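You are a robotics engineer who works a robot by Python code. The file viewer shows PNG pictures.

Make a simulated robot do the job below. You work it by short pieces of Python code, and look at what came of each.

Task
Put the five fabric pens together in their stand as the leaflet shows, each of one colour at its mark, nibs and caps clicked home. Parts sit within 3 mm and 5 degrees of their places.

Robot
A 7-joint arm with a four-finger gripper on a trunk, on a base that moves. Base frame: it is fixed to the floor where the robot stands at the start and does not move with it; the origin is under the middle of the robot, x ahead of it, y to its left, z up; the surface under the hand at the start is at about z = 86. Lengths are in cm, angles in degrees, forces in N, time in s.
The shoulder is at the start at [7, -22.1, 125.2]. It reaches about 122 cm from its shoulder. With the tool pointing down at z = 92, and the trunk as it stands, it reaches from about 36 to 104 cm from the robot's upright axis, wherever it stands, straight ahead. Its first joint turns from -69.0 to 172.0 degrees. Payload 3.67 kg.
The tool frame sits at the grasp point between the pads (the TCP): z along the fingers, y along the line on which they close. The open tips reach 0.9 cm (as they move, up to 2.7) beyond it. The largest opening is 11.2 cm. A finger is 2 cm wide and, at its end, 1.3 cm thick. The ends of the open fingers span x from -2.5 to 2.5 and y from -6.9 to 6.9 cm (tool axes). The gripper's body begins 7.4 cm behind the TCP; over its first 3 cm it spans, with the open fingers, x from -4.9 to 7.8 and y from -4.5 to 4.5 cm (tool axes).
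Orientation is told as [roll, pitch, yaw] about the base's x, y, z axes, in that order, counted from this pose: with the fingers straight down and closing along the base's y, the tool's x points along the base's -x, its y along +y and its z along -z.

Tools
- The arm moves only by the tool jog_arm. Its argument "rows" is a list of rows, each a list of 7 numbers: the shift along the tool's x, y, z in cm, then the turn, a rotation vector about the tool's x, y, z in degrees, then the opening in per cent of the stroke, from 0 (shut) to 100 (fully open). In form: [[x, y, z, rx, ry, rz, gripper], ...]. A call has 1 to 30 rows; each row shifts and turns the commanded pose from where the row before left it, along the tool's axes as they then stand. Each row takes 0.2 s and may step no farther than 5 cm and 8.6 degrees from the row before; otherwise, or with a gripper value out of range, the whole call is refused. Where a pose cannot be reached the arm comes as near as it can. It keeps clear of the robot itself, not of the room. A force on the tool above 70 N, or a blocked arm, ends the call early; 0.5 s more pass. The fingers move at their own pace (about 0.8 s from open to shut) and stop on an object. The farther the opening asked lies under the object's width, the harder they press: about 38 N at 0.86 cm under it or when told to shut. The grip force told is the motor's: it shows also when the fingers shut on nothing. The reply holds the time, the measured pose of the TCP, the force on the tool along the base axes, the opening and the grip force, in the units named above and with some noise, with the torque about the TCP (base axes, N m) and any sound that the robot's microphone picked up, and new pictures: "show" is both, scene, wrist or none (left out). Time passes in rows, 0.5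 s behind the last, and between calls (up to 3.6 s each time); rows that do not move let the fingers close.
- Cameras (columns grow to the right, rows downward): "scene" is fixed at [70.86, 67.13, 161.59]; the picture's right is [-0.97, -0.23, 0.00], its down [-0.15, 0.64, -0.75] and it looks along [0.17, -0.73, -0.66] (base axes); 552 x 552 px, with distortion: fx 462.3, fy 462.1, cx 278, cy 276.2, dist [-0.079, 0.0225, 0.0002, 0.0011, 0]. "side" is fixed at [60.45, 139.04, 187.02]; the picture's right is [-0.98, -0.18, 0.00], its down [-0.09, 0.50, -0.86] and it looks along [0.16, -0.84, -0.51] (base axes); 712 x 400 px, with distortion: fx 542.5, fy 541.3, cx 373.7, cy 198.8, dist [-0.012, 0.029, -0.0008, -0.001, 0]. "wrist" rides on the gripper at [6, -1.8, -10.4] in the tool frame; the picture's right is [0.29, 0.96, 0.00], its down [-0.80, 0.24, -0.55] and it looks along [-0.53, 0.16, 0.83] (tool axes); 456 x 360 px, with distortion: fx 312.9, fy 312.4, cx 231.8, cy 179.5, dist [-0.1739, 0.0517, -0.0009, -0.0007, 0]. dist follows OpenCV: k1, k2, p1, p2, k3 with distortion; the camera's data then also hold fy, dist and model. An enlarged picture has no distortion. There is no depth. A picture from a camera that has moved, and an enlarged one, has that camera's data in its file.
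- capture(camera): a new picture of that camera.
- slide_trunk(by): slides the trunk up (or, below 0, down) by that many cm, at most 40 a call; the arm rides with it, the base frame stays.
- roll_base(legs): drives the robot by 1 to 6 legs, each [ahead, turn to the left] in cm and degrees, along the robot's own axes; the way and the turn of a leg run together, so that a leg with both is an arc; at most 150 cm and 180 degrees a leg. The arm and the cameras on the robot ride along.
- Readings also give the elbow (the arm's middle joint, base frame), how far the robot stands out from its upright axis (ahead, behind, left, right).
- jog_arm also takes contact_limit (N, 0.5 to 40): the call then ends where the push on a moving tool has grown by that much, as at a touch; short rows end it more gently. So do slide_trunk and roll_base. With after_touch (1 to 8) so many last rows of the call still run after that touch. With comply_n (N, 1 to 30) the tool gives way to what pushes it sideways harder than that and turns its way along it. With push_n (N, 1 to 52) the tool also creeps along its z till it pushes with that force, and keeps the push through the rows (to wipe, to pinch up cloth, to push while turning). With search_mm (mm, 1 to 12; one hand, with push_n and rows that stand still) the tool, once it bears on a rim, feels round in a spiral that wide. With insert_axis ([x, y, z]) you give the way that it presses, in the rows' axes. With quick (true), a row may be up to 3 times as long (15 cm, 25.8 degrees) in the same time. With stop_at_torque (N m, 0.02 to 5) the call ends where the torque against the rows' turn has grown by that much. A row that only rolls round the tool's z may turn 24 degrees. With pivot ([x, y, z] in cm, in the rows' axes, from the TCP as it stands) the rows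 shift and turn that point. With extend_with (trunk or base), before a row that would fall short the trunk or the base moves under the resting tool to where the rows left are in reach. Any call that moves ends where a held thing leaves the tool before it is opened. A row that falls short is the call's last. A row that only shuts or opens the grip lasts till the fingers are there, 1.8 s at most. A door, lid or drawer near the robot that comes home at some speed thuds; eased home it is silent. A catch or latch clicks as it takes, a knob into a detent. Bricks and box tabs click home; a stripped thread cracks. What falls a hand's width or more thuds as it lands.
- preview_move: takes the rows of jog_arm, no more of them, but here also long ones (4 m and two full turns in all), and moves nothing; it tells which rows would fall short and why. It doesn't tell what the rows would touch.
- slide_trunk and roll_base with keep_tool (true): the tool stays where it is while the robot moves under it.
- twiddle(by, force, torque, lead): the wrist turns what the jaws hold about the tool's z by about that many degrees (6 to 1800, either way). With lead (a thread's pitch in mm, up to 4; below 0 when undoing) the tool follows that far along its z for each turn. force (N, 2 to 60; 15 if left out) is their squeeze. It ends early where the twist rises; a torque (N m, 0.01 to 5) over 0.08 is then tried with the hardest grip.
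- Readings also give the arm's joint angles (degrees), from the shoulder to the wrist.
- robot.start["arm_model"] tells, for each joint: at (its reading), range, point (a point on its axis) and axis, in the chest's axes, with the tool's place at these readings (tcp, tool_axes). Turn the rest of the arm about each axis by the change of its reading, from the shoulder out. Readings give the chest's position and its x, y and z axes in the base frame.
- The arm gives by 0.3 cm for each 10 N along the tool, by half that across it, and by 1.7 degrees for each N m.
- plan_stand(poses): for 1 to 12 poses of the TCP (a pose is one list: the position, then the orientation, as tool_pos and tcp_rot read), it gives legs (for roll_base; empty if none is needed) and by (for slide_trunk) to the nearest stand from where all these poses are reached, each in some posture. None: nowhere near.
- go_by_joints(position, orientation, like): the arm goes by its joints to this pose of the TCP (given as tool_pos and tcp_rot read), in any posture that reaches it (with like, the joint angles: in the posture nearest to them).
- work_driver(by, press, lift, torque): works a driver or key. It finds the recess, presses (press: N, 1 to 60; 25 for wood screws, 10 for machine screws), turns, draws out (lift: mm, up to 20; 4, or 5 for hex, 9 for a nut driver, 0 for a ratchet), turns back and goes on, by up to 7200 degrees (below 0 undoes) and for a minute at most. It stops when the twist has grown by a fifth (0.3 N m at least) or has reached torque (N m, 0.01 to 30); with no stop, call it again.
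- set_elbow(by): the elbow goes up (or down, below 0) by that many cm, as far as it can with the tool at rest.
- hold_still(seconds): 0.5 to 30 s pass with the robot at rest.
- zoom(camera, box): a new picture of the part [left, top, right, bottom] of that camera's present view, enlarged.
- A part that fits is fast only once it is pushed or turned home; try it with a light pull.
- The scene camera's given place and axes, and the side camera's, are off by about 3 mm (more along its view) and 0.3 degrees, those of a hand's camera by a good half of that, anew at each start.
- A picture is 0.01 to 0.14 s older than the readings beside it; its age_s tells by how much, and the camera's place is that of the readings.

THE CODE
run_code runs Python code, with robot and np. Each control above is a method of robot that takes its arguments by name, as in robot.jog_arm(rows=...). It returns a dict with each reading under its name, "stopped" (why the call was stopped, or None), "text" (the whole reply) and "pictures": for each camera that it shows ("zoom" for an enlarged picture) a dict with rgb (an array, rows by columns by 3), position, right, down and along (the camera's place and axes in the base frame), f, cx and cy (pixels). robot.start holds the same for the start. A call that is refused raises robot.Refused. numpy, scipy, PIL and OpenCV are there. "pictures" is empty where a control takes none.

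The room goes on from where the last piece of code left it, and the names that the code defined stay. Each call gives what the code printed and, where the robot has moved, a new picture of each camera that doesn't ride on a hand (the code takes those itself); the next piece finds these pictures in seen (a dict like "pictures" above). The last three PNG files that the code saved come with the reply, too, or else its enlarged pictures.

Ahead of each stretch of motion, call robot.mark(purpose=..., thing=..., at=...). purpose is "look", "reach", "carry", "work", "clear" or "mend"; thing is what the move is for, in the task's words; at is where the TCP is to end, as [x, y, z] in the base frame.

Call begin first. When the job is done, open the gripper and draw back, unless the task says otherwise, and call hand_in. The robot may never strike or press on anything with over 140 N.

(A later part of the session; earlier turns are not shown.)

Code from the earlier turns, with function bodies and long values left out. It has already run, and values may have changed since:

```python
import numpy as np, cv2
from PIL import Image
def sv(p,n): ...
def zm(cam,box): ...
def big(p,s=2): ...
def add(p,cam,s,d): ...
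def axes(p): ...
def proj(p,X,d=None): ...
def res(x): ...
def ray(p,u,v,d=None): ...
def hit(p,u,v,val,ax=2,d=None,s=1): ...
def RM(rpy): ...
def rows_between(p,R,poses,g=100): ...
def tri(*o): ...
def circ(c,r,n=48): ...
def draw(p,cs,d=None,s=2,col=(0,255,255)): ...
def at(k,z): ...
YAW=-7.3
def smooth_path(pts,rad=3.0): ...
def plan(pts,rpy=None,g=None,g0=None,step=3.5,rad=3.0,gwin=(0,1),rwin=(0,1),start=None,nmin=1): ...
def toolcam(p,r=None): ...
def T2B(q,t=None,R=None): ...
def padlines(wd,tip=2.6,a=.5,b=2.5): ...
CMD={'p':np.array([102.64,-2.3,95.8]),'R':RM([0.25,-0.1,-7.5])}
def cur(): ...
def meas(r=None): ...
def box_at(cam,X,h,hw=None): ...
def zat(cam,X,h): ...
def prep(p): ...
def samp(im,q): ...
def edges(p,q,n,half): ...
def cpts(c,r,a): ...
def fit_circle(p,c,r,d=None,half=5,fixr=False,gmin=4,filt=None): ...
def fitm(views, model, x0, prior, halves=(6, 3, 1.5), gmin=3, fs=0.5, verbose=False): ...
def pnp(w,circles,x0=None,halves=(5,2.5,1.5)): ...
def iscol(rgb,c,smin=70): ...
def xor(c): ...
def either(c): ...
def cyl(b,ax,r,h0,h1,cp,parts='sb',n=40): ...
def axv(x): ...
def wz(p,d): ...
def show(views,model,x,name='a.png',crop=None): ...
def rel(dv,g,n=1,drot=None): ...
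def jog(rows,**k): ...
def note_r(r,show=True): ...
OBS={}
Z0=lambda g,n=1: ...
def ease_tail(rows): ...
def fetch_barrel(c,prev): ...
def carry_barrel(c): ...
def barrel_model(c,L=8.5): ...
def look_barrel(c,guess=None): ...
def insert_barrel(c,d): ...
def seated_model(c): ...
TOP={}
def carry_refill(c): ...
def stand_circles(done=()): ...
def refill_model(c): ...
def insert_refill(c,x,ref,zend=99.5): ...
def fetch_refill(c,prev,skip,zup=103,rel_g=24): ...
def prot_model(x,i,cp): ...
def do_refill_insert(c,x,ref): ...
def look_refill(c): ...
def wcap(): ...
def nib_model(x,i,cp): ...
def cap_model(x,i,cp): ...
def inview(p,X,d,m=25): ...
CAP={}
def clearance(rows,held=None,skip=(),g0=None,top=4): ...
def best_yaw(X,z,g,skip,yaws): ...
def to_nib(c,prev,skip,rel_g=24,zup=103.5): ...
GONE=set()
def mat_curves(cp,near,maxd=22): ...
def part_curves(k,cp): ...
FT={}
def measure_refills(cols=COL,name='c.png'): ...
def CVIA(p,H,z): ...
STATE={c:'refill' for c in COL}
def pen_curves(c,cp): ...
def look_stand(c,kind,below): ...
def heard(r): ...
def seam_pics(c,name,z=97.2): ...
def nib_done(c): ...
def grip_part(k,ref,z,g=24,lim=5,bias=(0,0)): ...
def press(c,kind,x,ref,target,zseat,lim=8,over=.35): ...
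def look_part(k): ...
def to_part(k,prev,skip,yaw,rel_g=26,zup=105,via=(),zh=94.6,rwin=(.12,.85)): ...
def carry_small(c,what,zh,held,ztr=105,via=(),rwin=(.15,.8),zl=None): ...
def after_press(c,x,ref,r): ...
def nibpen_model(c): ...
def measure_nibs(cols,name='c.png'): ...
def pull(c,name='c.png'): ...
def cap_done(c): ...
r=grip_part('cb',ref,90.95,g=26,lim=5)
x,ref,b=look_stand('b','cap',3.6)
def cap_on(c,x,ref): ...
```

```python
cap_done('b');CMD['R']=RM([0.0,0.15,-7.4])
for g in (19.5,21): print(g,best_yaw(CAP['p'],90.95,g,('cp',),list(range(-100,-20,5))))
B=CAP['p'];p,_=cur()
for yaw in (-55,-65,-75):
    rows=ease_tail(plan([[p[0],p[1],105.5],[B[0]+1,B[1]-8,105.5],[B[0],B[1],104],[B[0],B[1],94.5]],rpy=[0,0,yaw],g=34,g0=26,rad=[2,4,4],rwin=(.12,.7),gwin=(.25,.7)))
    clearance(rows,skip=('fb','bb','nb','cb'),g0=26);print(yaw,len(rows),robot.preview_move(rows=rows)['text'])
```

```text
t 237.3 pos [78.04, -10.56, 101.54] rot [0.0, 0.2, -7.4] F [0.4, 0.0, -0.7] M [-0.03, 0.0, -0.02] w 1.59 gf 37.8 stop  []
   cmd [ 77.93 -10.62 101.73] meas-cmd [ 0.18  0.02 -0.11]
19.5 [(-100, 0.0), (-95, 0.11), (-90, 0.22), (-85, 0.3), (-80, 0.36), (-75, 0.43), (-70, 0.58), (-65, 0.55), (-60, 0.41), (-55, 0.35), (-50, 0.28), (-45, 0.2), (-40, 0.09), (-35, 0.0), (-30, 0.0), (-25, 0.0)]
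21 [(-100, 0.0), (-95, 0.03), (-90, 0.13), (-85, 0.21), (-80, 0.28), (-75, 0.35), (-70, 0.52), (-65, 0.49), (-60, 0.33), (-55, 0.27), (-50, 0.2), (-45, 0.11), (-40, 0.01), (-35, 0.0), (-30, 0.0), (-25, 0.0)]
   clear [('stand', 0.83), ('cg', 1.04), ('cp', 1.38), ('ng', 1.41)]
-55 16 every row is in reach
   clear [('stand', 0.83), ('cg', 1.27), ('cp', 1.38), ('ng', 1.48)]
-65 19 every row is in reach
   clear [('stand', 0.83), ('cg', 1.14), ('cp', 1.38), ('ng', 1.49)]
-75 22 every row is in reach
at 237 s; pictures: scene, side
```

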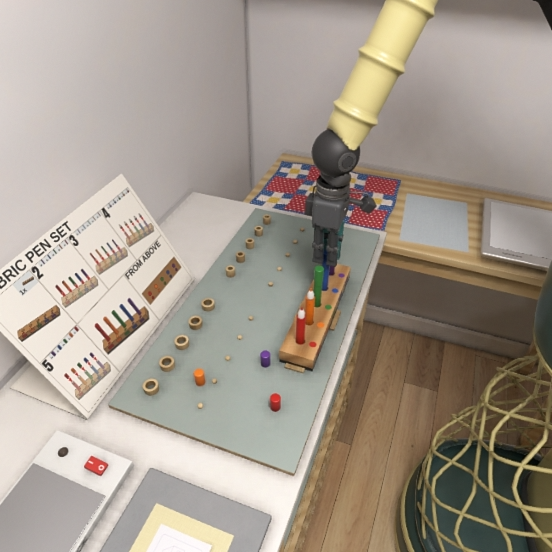

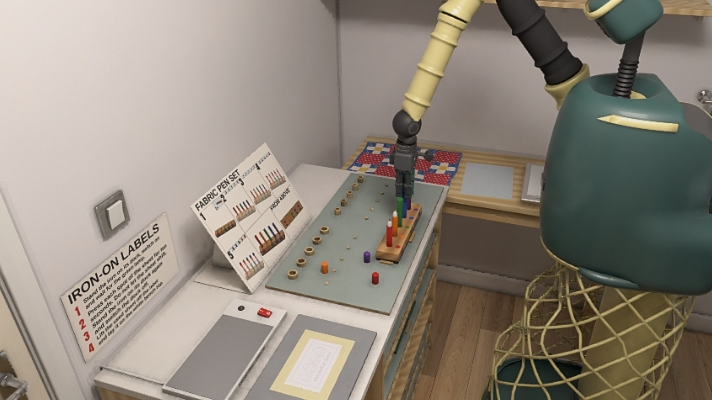

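```python
B=CAP['p']
to_part('cp','blue cap',('fb','bb','nb','cb'),-67,zup=106,via=[[B[0]+.5,B[1]-9,106]],zh=94.6,rwin=(.18,.82))
ref=look_part('cp')
Image.fromarray(big(wcap(),2)).save('a.png')
```

```text
clear [('stand', 0.93), ('cp', 1.48), ('cg', 1.49), ('nr', 1.5)]
t 237.9 pos [77.89, -10.58, 101.62] rot [0.0, 0.2, -7.4] F [0.7, 0.2, 0.3] M [-0.02, -0.03, -0.02] w 2.94 gf 0.1 stop  [('mean force', [-0.6, -0.2, -0.05])]
   cmd [ 77.93 -10.62 101.73] meas-cmd [ 0.03 -0.   -0.03]
t 243.0 pos [86.17, 10.61, 94.3] rot [0.0, -0.1, -66.7] F [-0.8, 0.9, 0.0] M [0.01, 0.01, -0.02] w 3.8 gf 0.0 stop  [('mean force', [-0.09, 0.18, -0.06])]
   cmd [86.19 10.49 94.6 ] meas-cmd [ 0.05  0.08 -0.22]
dw [-0.09 -0.08  0.14  0.11 -0.26 -0.04] [(122, 129)] [0.02 0.04 0.03 0.07 0.07 0.06] part shift [-0.03 -0.03] [(54, 67)] ref [86.17 10.54 94.54] tilt [ 0.11 -0.02] off [-0.02 -0.07]
at 243 s; pictures: scene, side, b.png, a.png
```

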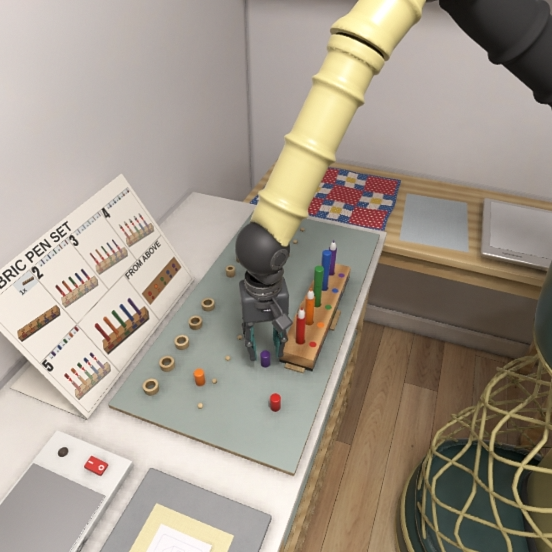

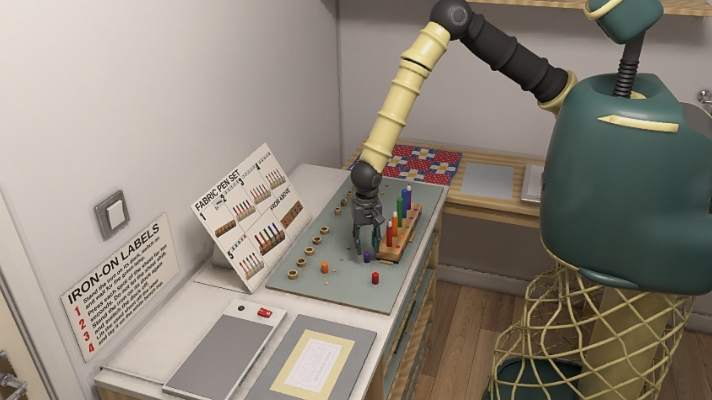

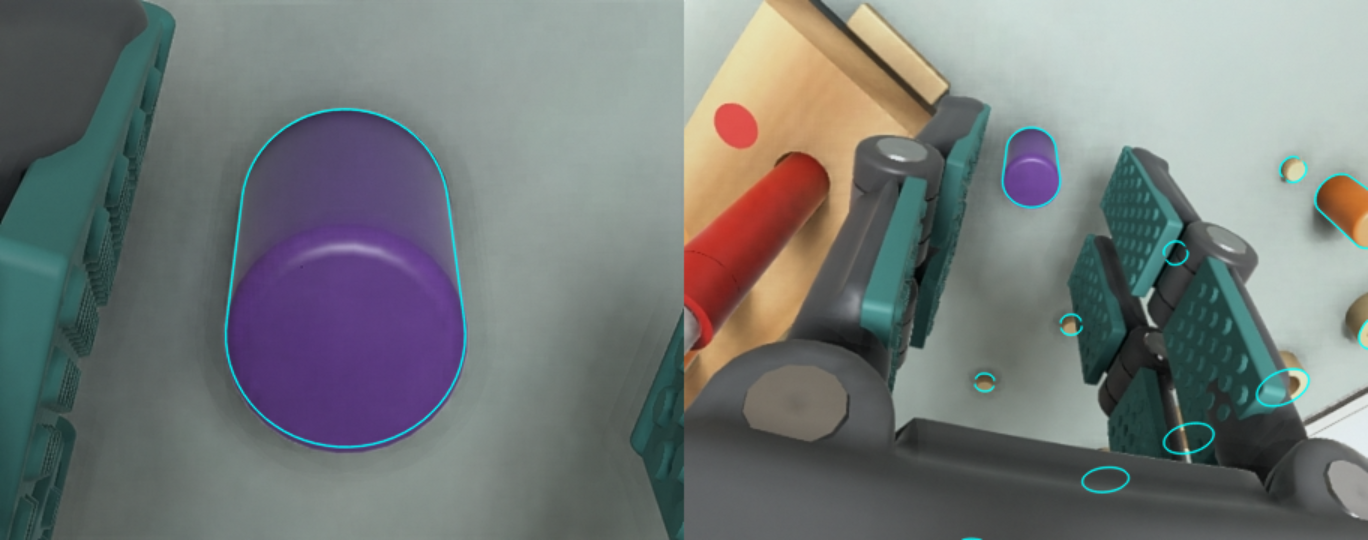

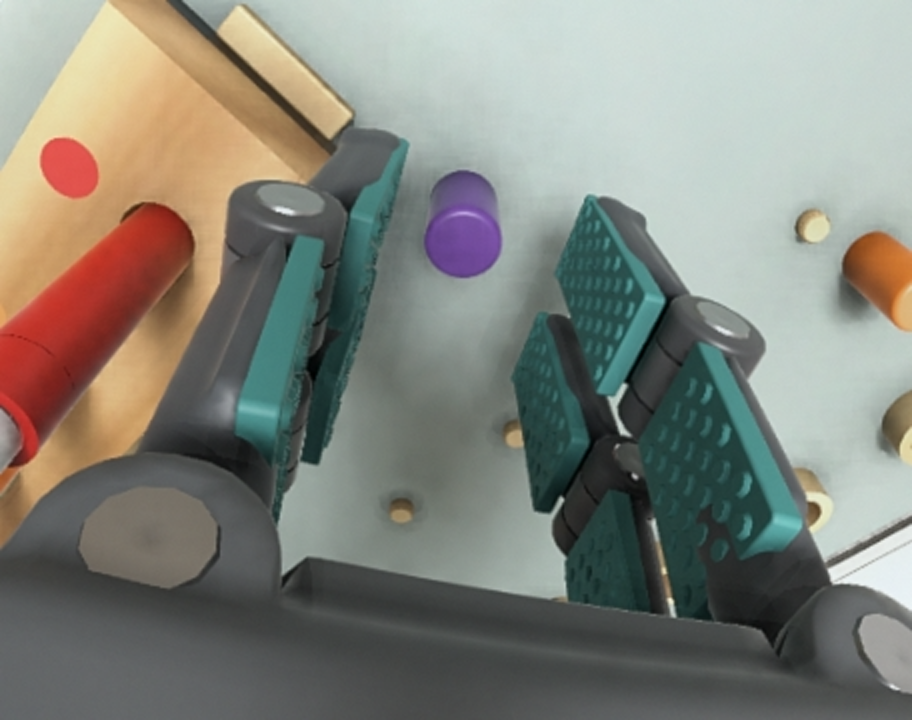

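```python
CMD['p']=ref.copy();X=np.array([*(CAP['p']+[.05,.02]),90.95]);d=X-ref
rows=rel([d[0],d[1],-0.3],20.5,1)+rel([0,0,-.35],20.5,1)+rel([0,0,d[2]+.65+.5],20.5,3)+rel([0,0,-.5],20.5,2)
clearance(rows+Z0(0),skip=('cp',))
r=jog(rows,contact_limit=4);assert not r['stopped']
r=jog(Z0(0));GONE.add('cp');assert 1.3<r['grip_width']<1.8
Image.fromarray(big(zat('scene',[85,10,91],36))).save('b.png')
p,_=cur();H=FT['p']
rows=ease_tail(plan([[p[0],p[1],101],[86.5,0,106.5],[82.5,-14,106.5],[H[0],H[1],106.5],[H[0],H[1],104.7]],g=0,rad=[4,6,5,1.8],rwin=(.25,.8)))+Z0(0,2)
clearance(rows,held=(0,.97,3.6),skip=('cp','np','fp','bp'));print(len(rows),robot.preview_move(rows=rows)['text'])
```

```text
clear [('stand', 0.57), ('nr', 1.87), ('br', 1.89), ('fr', 2.24)]
t 245.4 pos [86.17, 10.53, 90.95] rot [0.0, 0.0, -66.7] F [0.2, 0.2, 0.1] M [-0.06, -0.03, -0.01] w 2.33 gf 0.0 stop  []
   cmd [86.2  10.48 90.95] meas-cmd [0.04 0.01 0.08]
t 246.0 pos [86.21, 10.52, 90.92] rot [0.0, 0.0, -66.7] F [-0.3, 0.0, -0.2] M [-0.01, -0.02, -0.01] w 1.61 gf 37.7 stop  [('mean force', [0.28, 0.25, -0.11])]
   cmd [86.2  10.48 90.95] meas-cmd [ 0.08 -0.    0.05]
   clear [('stand', 0.94), ('nr', 1.87), ('br', 1.89), ('fr', 2.24)]
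22 every row is in reach
at 246 s; pictures: scene, side, b.png
```

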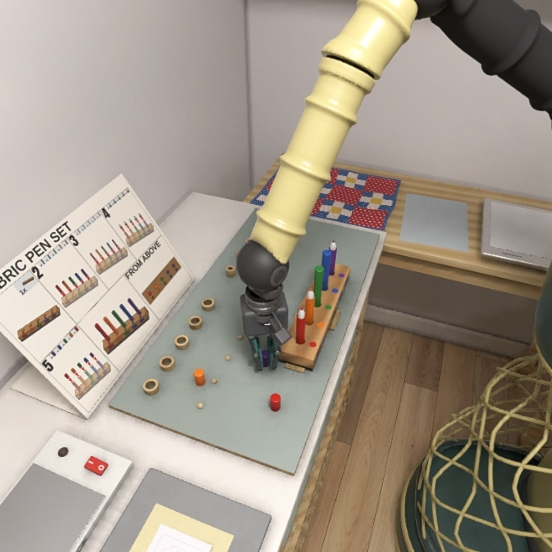

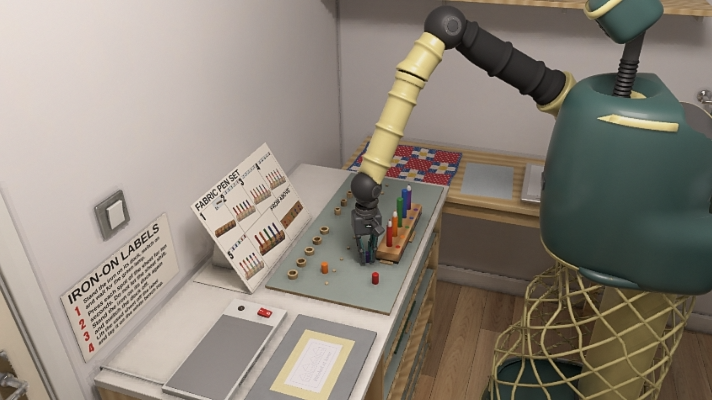

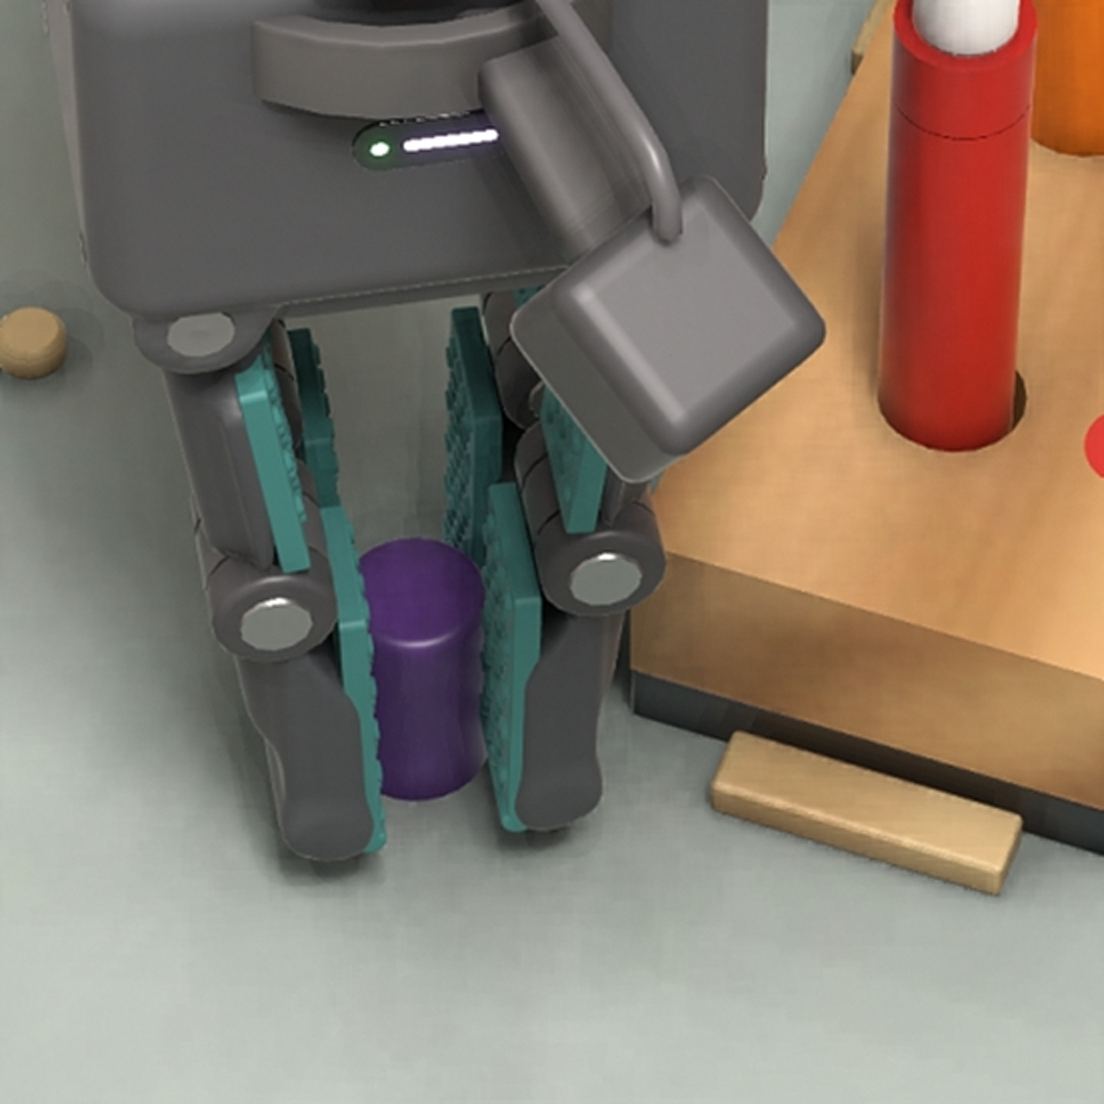

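```python
robot.mark(purpose='carry',thing='purple cap',at=[float(H[0]),float(H[1]),101.7])
r=jog(rows);assert not r['stopped'] and r['grip_width']>1.3
x,ref,b=look_stand('p','cap',3.6)
cap_on('p',x,ref)
```

```text
t 250.6 pos [77.22, -16.2, 104.72] rot [-0.2, 0.0, -7.1] F [0.3, 1.1, 0.1] M [0.01, 0.02, -0.01] w 1.61 gf 38.1 stop  [('mean force', [-0.26, 0.03, -0.32])]
   cmd [ 77.24 -16.3  104.7 ] meas-cmd [0.05 0.06 0.1 ]
dw [-0.02 -0.08  0.11  0.18 -0.12 -0.13] [(386, 394)] [0.02 0.02 0.02 0.04 0.04 0.02] ref [ 77.25 -16.38 104.81] tilt [-0.14  0.36] axis at part foot [ 77.26 -16.4  101.21]
held [ 77.27 -16.37 101.17  -0.31  -0.03] [(49, 54), (20, 21), (27, 27)] [0.   0.   0.   0.09 0.07] to target [-0.026  0.078 -2.082] axis only [-0.019  0.106 -2.118]
t 254.3 pos [77.26, -16.28, 101.65] rot [-0.2, 0.1, -7.1] F [-0.8, -0.7, 0.0] M [-0.01, 0.08, -0.03] w 1.61 gf 37.1 stop stopped in row 16: the force on the tool changed by as much  [('heard', 'snap')]
   cmd [ 77.23 -16.3  101.73] meas-cmd [ 0.1  -0.02  0.  ]
dw [ 0.05 -0.04  0.16 -0.   -0.08 -0.2 ] [(330, 343)] [0.02 0.02 0.01 0.04 0.05 0.02] ref [ 77.28 -16.3  101.73] tilt [-0.05  0.45] axis at part foot [ 77.28 -16.33  98.13]
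held [ 77.24 -16.33  98.18   1.03   0.79] [(41, 47), (17, 17), (12, 12)] [0.   0.   0.   0.11 0.08] to target [0.006 0.031 0.907] axis only [-0.039  0.029  0.958]
t 255.1 pos [77.28, -16.16, 102.19] rot [-0.2, 0.0, -7.1] F [-0.1, 0.3, -0.9] M [0.01, 0.03, -0.04] w 1.61 gf 38.1 stop  []
   cmd [ 77.25 -16.3  102.33] meas-cmd [ 0.1   0.1  -0.06]
at 255 s; pictures: scene, side, b.png, a.png
```

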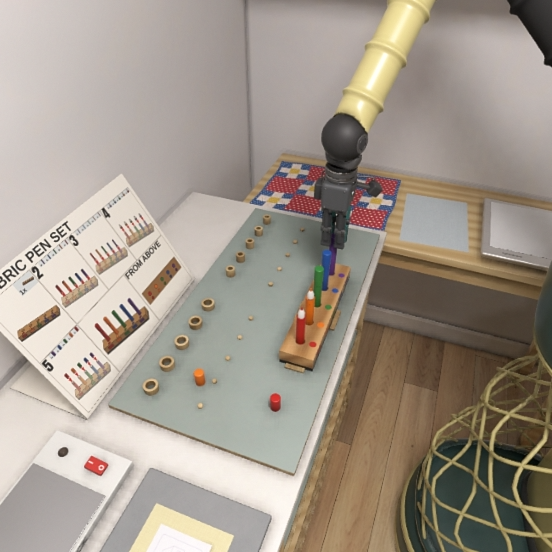

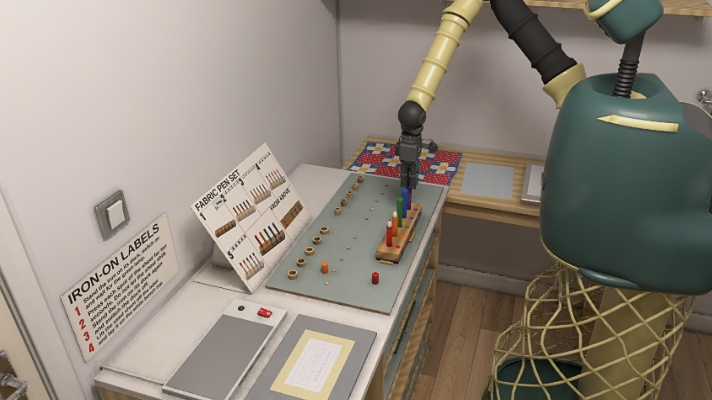

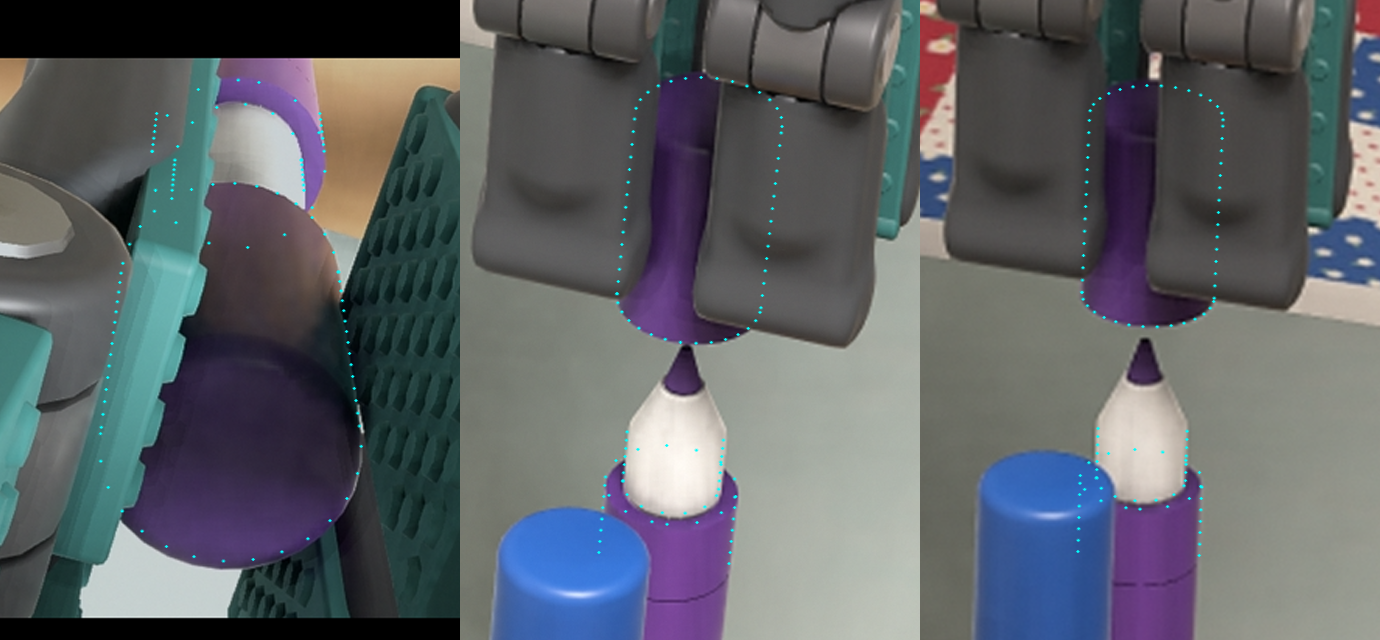

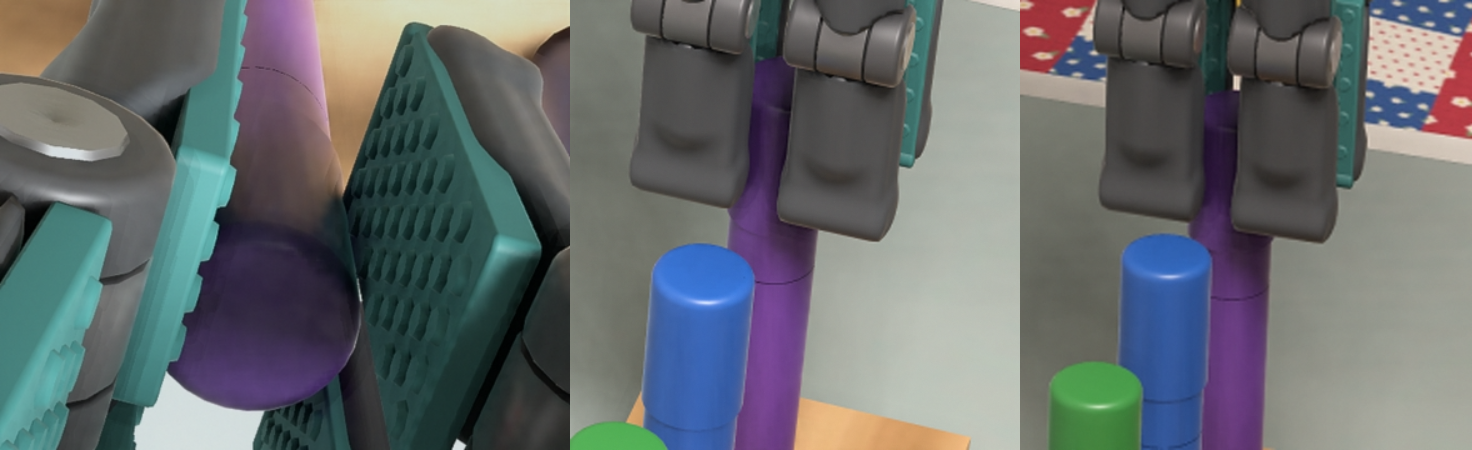

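```python
cap_done('p');CMD['R']=RM([-0.2,0.0,-7.1])
to_part('co','purple cap',('fp','bp','np','cp'),YAW,zup=105.8,zh=94.3)
ref=look_part('co')
```

```text
t 255.9 pos [77.12, -16.32, 101.75] rot [-0.2, 0.0, -7.1] F [-0.2, 0.1, -0.6] M [0.0, -0.03, 0.0] w 1.61 gf 37.8 stop  []
   cmd [ 77.25 -16.3  101.73] meas-cmd [-0.06 -0.06  0.1 ]
   clear [('co', 1.18), ('cb', 1.37), ('nb', 1.61), ('cg', 1.9)]
t 256.4 pos [77.14, -16.36, 101.72] rot [-0.1, 0.0, -7.1] F [0.8, 0.3, 0.7] M [-0.02, -0.03, 0.01] w 2.92 gf 0.1 stop  [('mean force', [-0.24, -0.26, 0.08])]
   cmd [ 77.25 -16.3  101.73] meas-cmd [-0.04 -0.1   0.07]
t 261.3 pos [97.43, 17.9, 94.26] rot [0.1, 0.0, -7.1] F [0.2, -0.9, 1.3] M [0.0, 0.02, -0.01] w 3.76 gf 0.0 stop  [('mean force', [0.3, -0.28, 0.07])]
   cmd [97.35 17.81 94.3 ] meas-cmd [0.15 0.05 0.04]
dw [-0.07  0.07  0.17  0.11 -0.16 -0.16] [(136, 140)] [0.03 0.03 0.02 0.07 0.09 0.04] part shift [-0.03  0.02] [(56, 58)] ref [97.4  18.   94.42] tilt [-0.19  0.05] off [-0.08 -0.17]
at 261 s; pictures: scene, side, b.png
```

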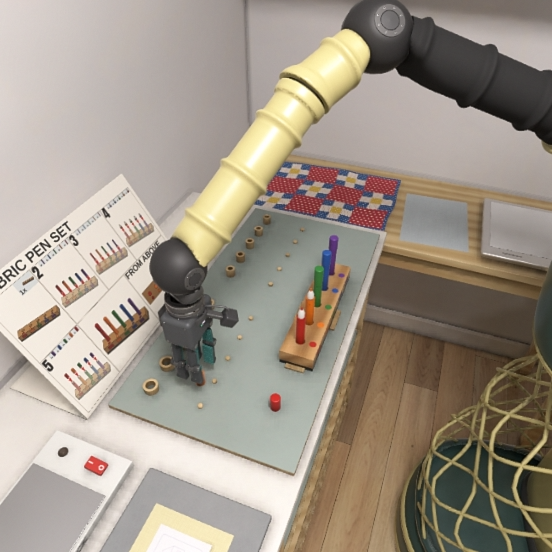

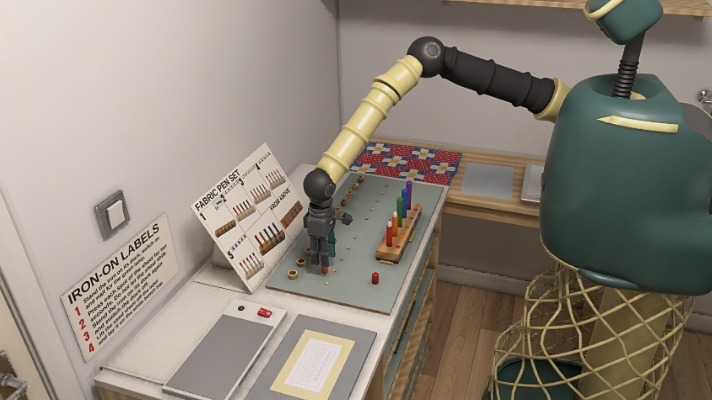

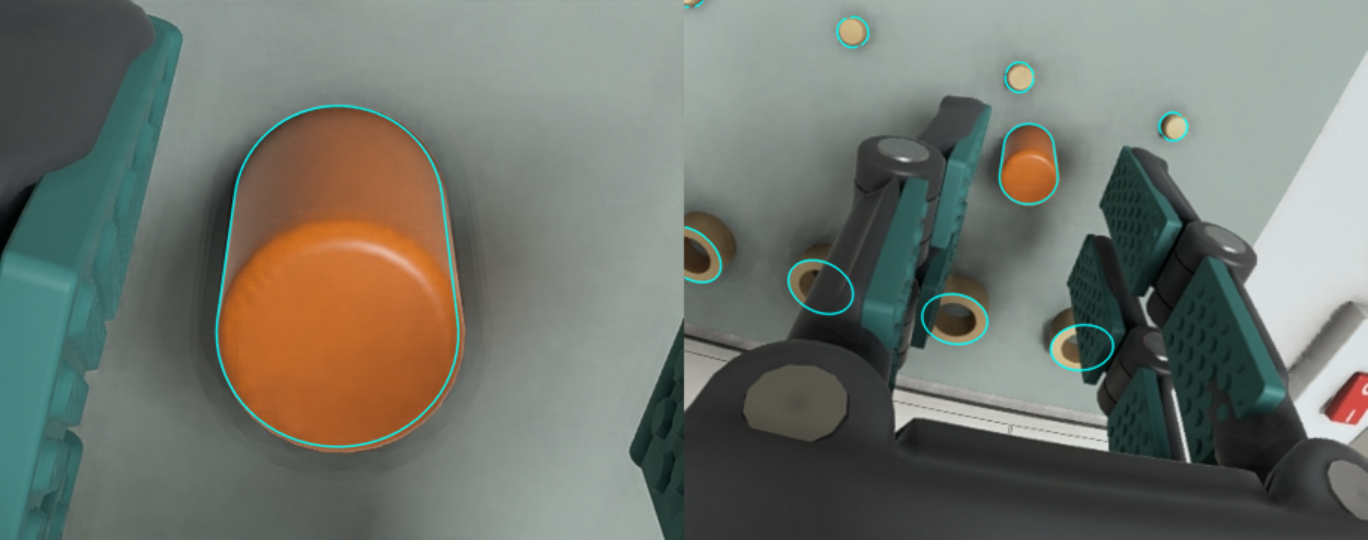

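```python
r=grip_part('co',ref,90.95,g=26,lim=5,bias=(.02,.02));assert 1.3<r['grip_width']<1.8
SKIP=('p9',)
carry_small('o','cap',104.7,(0,.97,3.6),ztr=106.5,zl=104,via=[[85,2,106.5]])
x,ref,b=look_stand('o','cap',3.6)
cap_on('o',x,ref)
```

```text
clear [('p9', 0.45), ('p10', 1.64), ('p8', 3.41), ('Hbb', 3.88)]
t 263.4 pos [97.32, 17.69, 90.95] rot [0.1, 0.0, -7.1] F [0.1, 0.3, 0.0] M [0.0, 0.01, -0.02] w 2.87 gf 0.0 stop  []
   cmd [97.34 17.85 90.95] meas-cmd [ 0.05 -0.2   0.08]
t 264.0 pos [97.35, 17.68, 90.91] rot [0.1, 0.0, -7.1] F [0.7, -0.4, 1.0] M [0.02, 0.03, -0.01] w 1.55 gf 38.2 stop  [('mean force', [-0.1, -0.21, -0.17])]
   cmd [97.34 17.85 90.95] meas-cmd [ 0.08 -0.21  0.04]
   clear [('p10', 2.4), ('nr', 2.62), ('cg', 2.73), ('ng', 2.86)]
t 267.7 pos [79.38, 0.44, 104.41] rot [0.2, 0.0, -7.1] F [0.0, -0.3, -0.1] M [-0.03, -0.02, 0.03] w 1.55 gf 37.7 stop  [('mean force', [-0.29, 0.43, -0.17])]
   cmd [ 79.35   0.51 104.7 ] meas-cmd [ 0.1  -0.11 -0.21]
dw [ 0.05  0.11  0.14  0.08 -0.19 -0.21] [(449, 466)] [0.01 0.01 0.01 0.03 0.03 0.02] ref [ 79.32   0.37 104.6 ] tilt [-0.09  0.09] axis at part foot [ 79.33   0.36 101.  ]
held [ 79.35   0.38 100.99  -0.01  -0.19] [(46, 50), (14, 14), (11, 11)] [0.   0.   0.   0.16 0.09] to target [-0.002  0.125 -1.905] axis only [ 0.017  0.148 -1.913]
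t 271.4 pos [79.45, 0.43, 101.57] rot [0.1, 0.0, -7.1] F [0.0, -0.1, -0.9] M [0.0, 0.0, 0.01] w 1.55 gf 37.0 stop stopped in row 15: the force on the tool changed by as much  [('heard', 'snap')]
   cmd [ 79.32   0.49 101.65] meas-cmd [ 0.2 -0.1  0. ]
dw [-0.07 -0.06  0.09 -0.   -0.22 -0.04] [(451, 462)] [0.01 0.01 0.01 0.03 0.02 0.02] ref [ 79.31   0.49 101.68] tilt [-0.14  0.03] axis at part foot [79.32  0.49 98.08]
held [79.34  0.51 98.08 -0.08  0.02] [(44, 47), (12, 12), (10, 11)] [0.   0.   0.   0.12 0.09] to target [0.012 0.001 1.008] axis only [0.027 0.017 1.012]
t 272.0 pos [79.24, 0.47, 102.26] rot [0.2, 0.0, -7.2] F [0.1, -1.6, 1.0] M [-0.04, -0.04, -0.05] w 1.55 gf 37.6 stop  []
   cmd [ 79.32   0.49 102.28] meas-cmd [-0.01 -0.06  0.06]
at 272 s; pictures: scene, side, b.png, a.png
```

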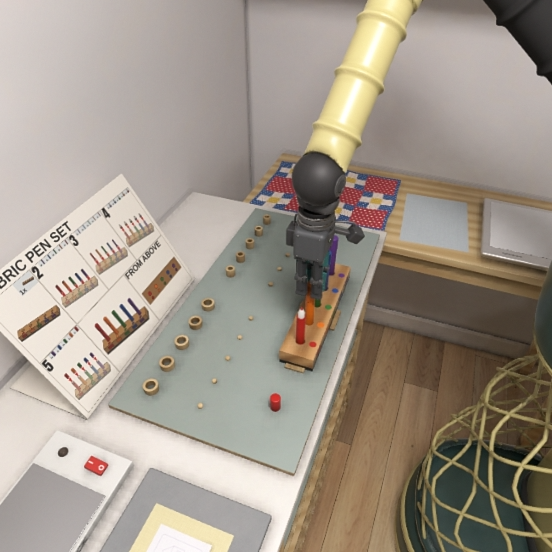

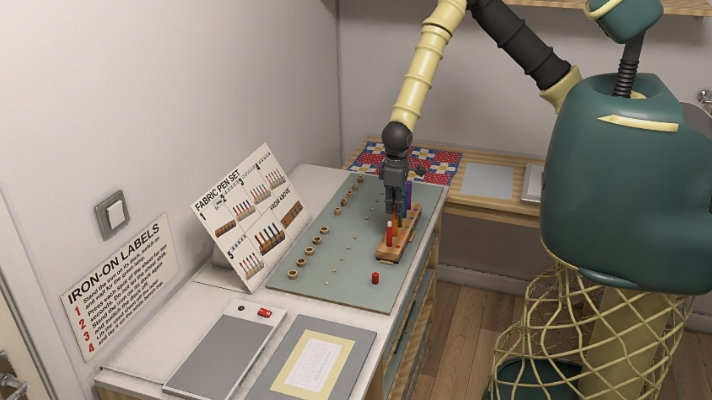

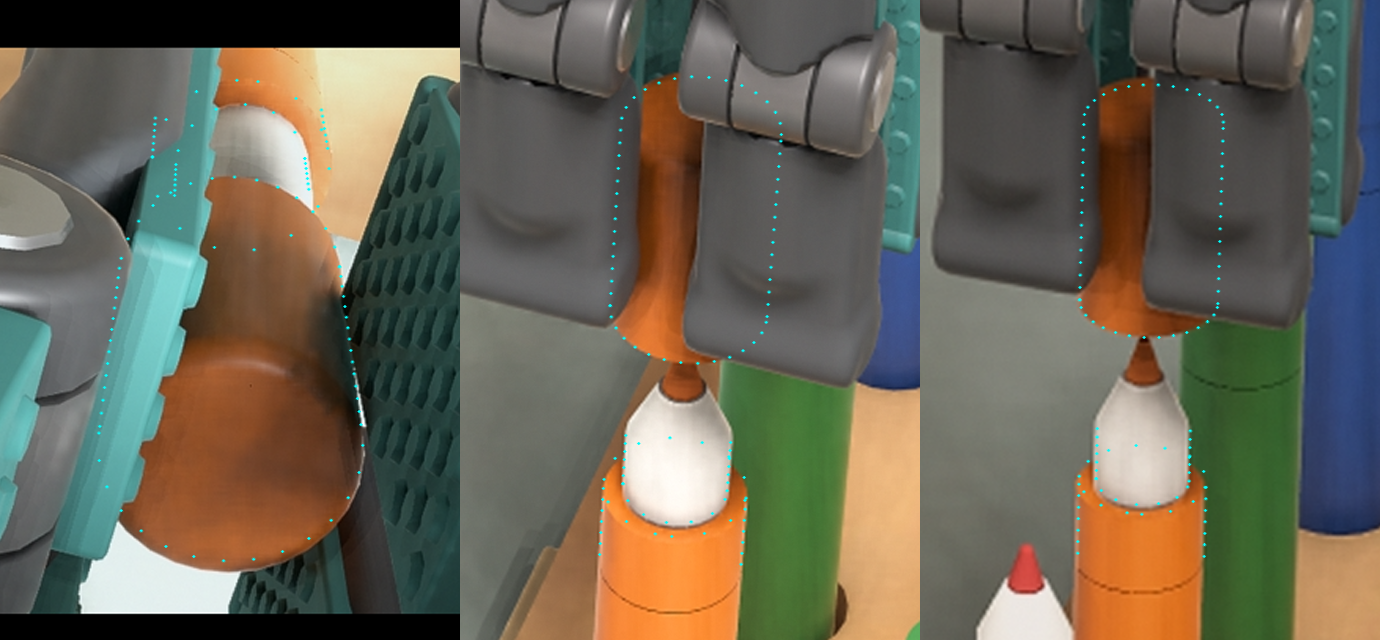

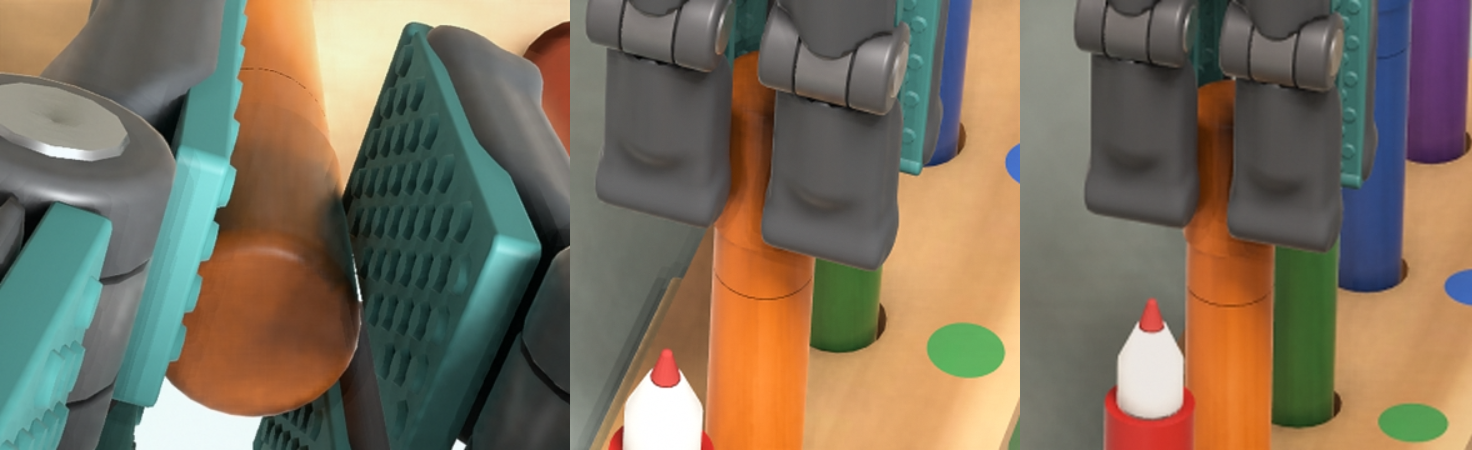

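```python
cap_done('o');CMD['R']=RM([0.1,0.0,-7.15]);SKIP=()
to_part('cr','orange cap',('fo','bo','no','co'),YAW,zup=106.2,zh=94.3)
ref=look_part('cr')
```

```text
t 272.7 pos [79.3, 0.48, 101.53] rot [0.2, 0.1, -7.2] F [-1.1, -0.2, -0.8] M [0.02, 0.0, 0.03] w 1.55 gf 37.9 stop  []
   cmd [ 79.32   0.49 101.68] meas-cmd [ 0.05 -0.05 -0.07]
   clear [('cr', 1.18), ('nr', 1.68), ('cg', 1.95), ('ng', 2.09)]
t 273.3 pos [79.36, 0.49, 101.57] rot [0.2, 0.1, -7.2] F [-0.5, 0.5, 0.9] M [0.0, 0.0, 0.03] w 2.84 gf 0.0 stop  [('mean force', [0.28, -0.26, 0.18])]
   cmd [ 79.32   0.49 101.68] meas-cmd [ 0.11 -0.04 -0.03]
t 276.9 pos [82.09, 19.95, 94.1] rot [0.1, 0.0, -7.3] F [-0.9, 0.4, 0.4] M [-0.02, 0.0, 0.01] w 3.77 gf 0.0 stop  [('mean force', [0.25, 0.4, 0.0])]
   cmd [81.91 19.88 94.3 ] meas-cmd [ 0.25  0.03 -0.12]
dw [ 0.07  0.09  0.04  0.18 -0.14 -0.03] [(55, 56)] [0.04 0.05 0.04 0.08 0.11 0.09] part shift [-0.06 -0.06] [(52, 60)] ref [81.97 19.92 94.33] tilt [-0.13  0.07] off [-0.12 -0.1 ]
at 277 s; pictures: scene, side, b.png
```

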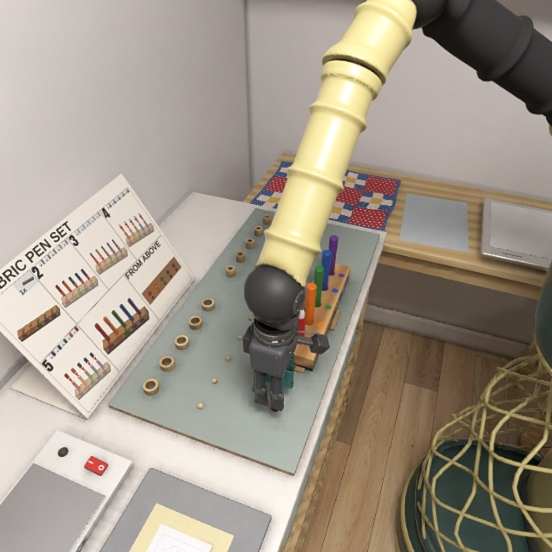

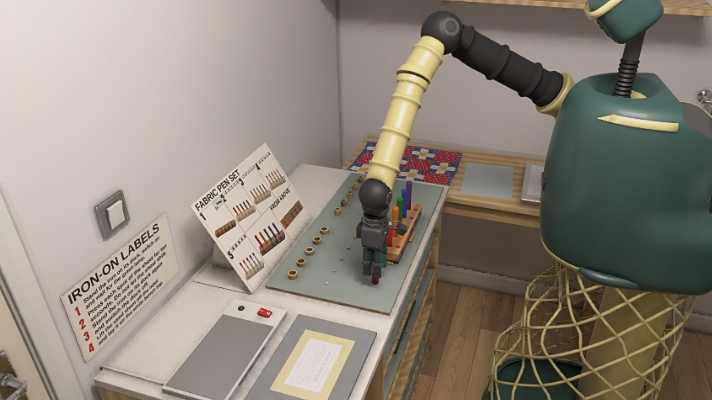

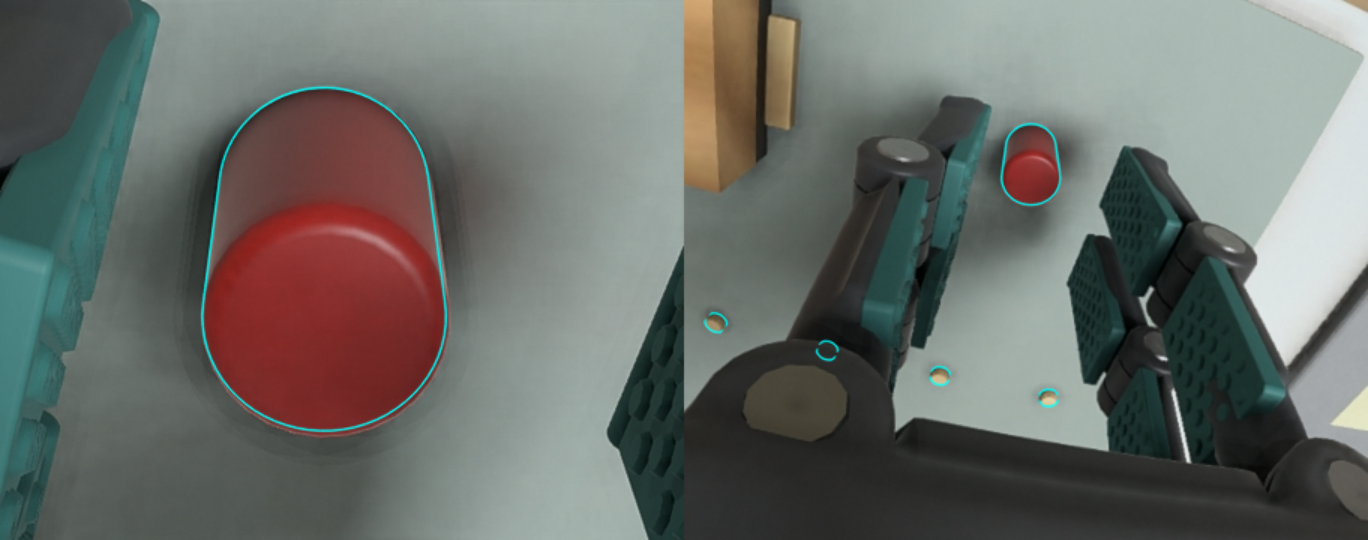

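```python
r=grip_part('cr',ref,90.95,g=26,lim=5,bias=(.02,.01));assert 1.3<r['grip_width']<1.8
carry_small('r','cap',104.75,(0,.97,3.6),ztr=106.8,zl=106.5)
x,ref,b=look_stand('r','cap',3.6)
cap_on('r',x,ref)
```

```text
clear [('stand', 6.19), ('nr', 8.4), ('br', 8.4), ('fr', 8.73)]
t 278.9 pos [81.79, 19.81, 90.85] rot [0.0, -0.1, -7.9] F [1.2, 0.5, -0.2] M [-0.01, 0.01, 0.0] w 2.87 gf 0.0 stop  []
   cmd [81.87 19.83 90.95] meas-cmd [-0.01 -0.06 -0.02]
t 279.7 pos [82.02, 19.77, 90.86] rot [0.0, -0.1, -7.9] F [0.2, 0.6, 0.4] M [0.03, -0.04, -0.04] w 1.53 gf 38.0 stop  [('mean force', [0.41, 0.24, -0.18])]
   cmd [81.87 19.83 90.95] meas-cmd [ 0.22 -0.1  -0.01]
   clear [('co', 2.68), ('no', 2.8), ('fo', 4.0), ('bo', 4.25)]
t 282.9 pos [80.03, 6.21, 104.62] rot [0.0, -0.1, -7.9] F [0.3, 0.3, -0.3] M [-0.03, 0.0, -0.03] w 1.53 gf 38.1 stop  [('mean force', [-0.27, 0.13, -0.24])]
   cmd [ 80.12   6.06 104.75] meas-cmd [-0.02  0.11 -0.05]
dw [ 0.    0.03  0.06  0.15 -0.2  -0.11] [(346, 359)] [0.01 0.02 0.02 0.05 0.04 0.02] ref [ 80.01   6.07 104.77] tilt [-0.11  0.09] axis at part foot [ 80.02   6.06 101.17]
held [ 80.02   6.06 101.17   0.98   0.48] [(37, 41), (11, 11), (4, 6)] [0.   0.   0.   0.14 0.09] to target [ 0.101 -0.001 -2.082] axis only [ 0.103  0.003 -2.079]
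t 286.7 pos [80.2, 6.05, 101.59] rot [0.0, 0.1, -7.8] F [-0.7, -0.4, 0.1] M [0.03, 0.04, 0.03] w 1.53 gf 38.2 stop stopped in row 16: the force on the tool changed by as much  [('heard', 'snap')]
   cmd [ 80.12   6.07 101.67] meas-cmd [ 0.15 -0.06  0.  ]
dw [ 0.07 -0.08  0.07  0.16 -0.19 -0.03] [(297, 321)] [0.01 0.02 0.02 0.04 0.04 0.02] ref [ 80.19   5.99 101.76] tilt [0.1  0.09] axis at part foot [80.19  5.99 98.16]
held [80.19  5.99 98.19 -0.74 -0.23] [(40, 42), (8, 8), (18, 21)] [0.   0.   0.   0.1  0.07] to target [-0.066  0.07   0.901] axis only [-0.064  0.078  0.924]
t 287.3 pos [80.1, 6.12, 102.16] rot [-0.1, -0.1, -7.9] F [0.2, 0.6, -0.5] M [0.01, 0.0, -0.02] w 1.53 gf 37.8 stop  []
   cmd [ 80.16   6.03 102.36] meas-cmd [ 0.01  0.05 -0.12]
at 287 s; pictures: scene, side, b.png, a.png
```

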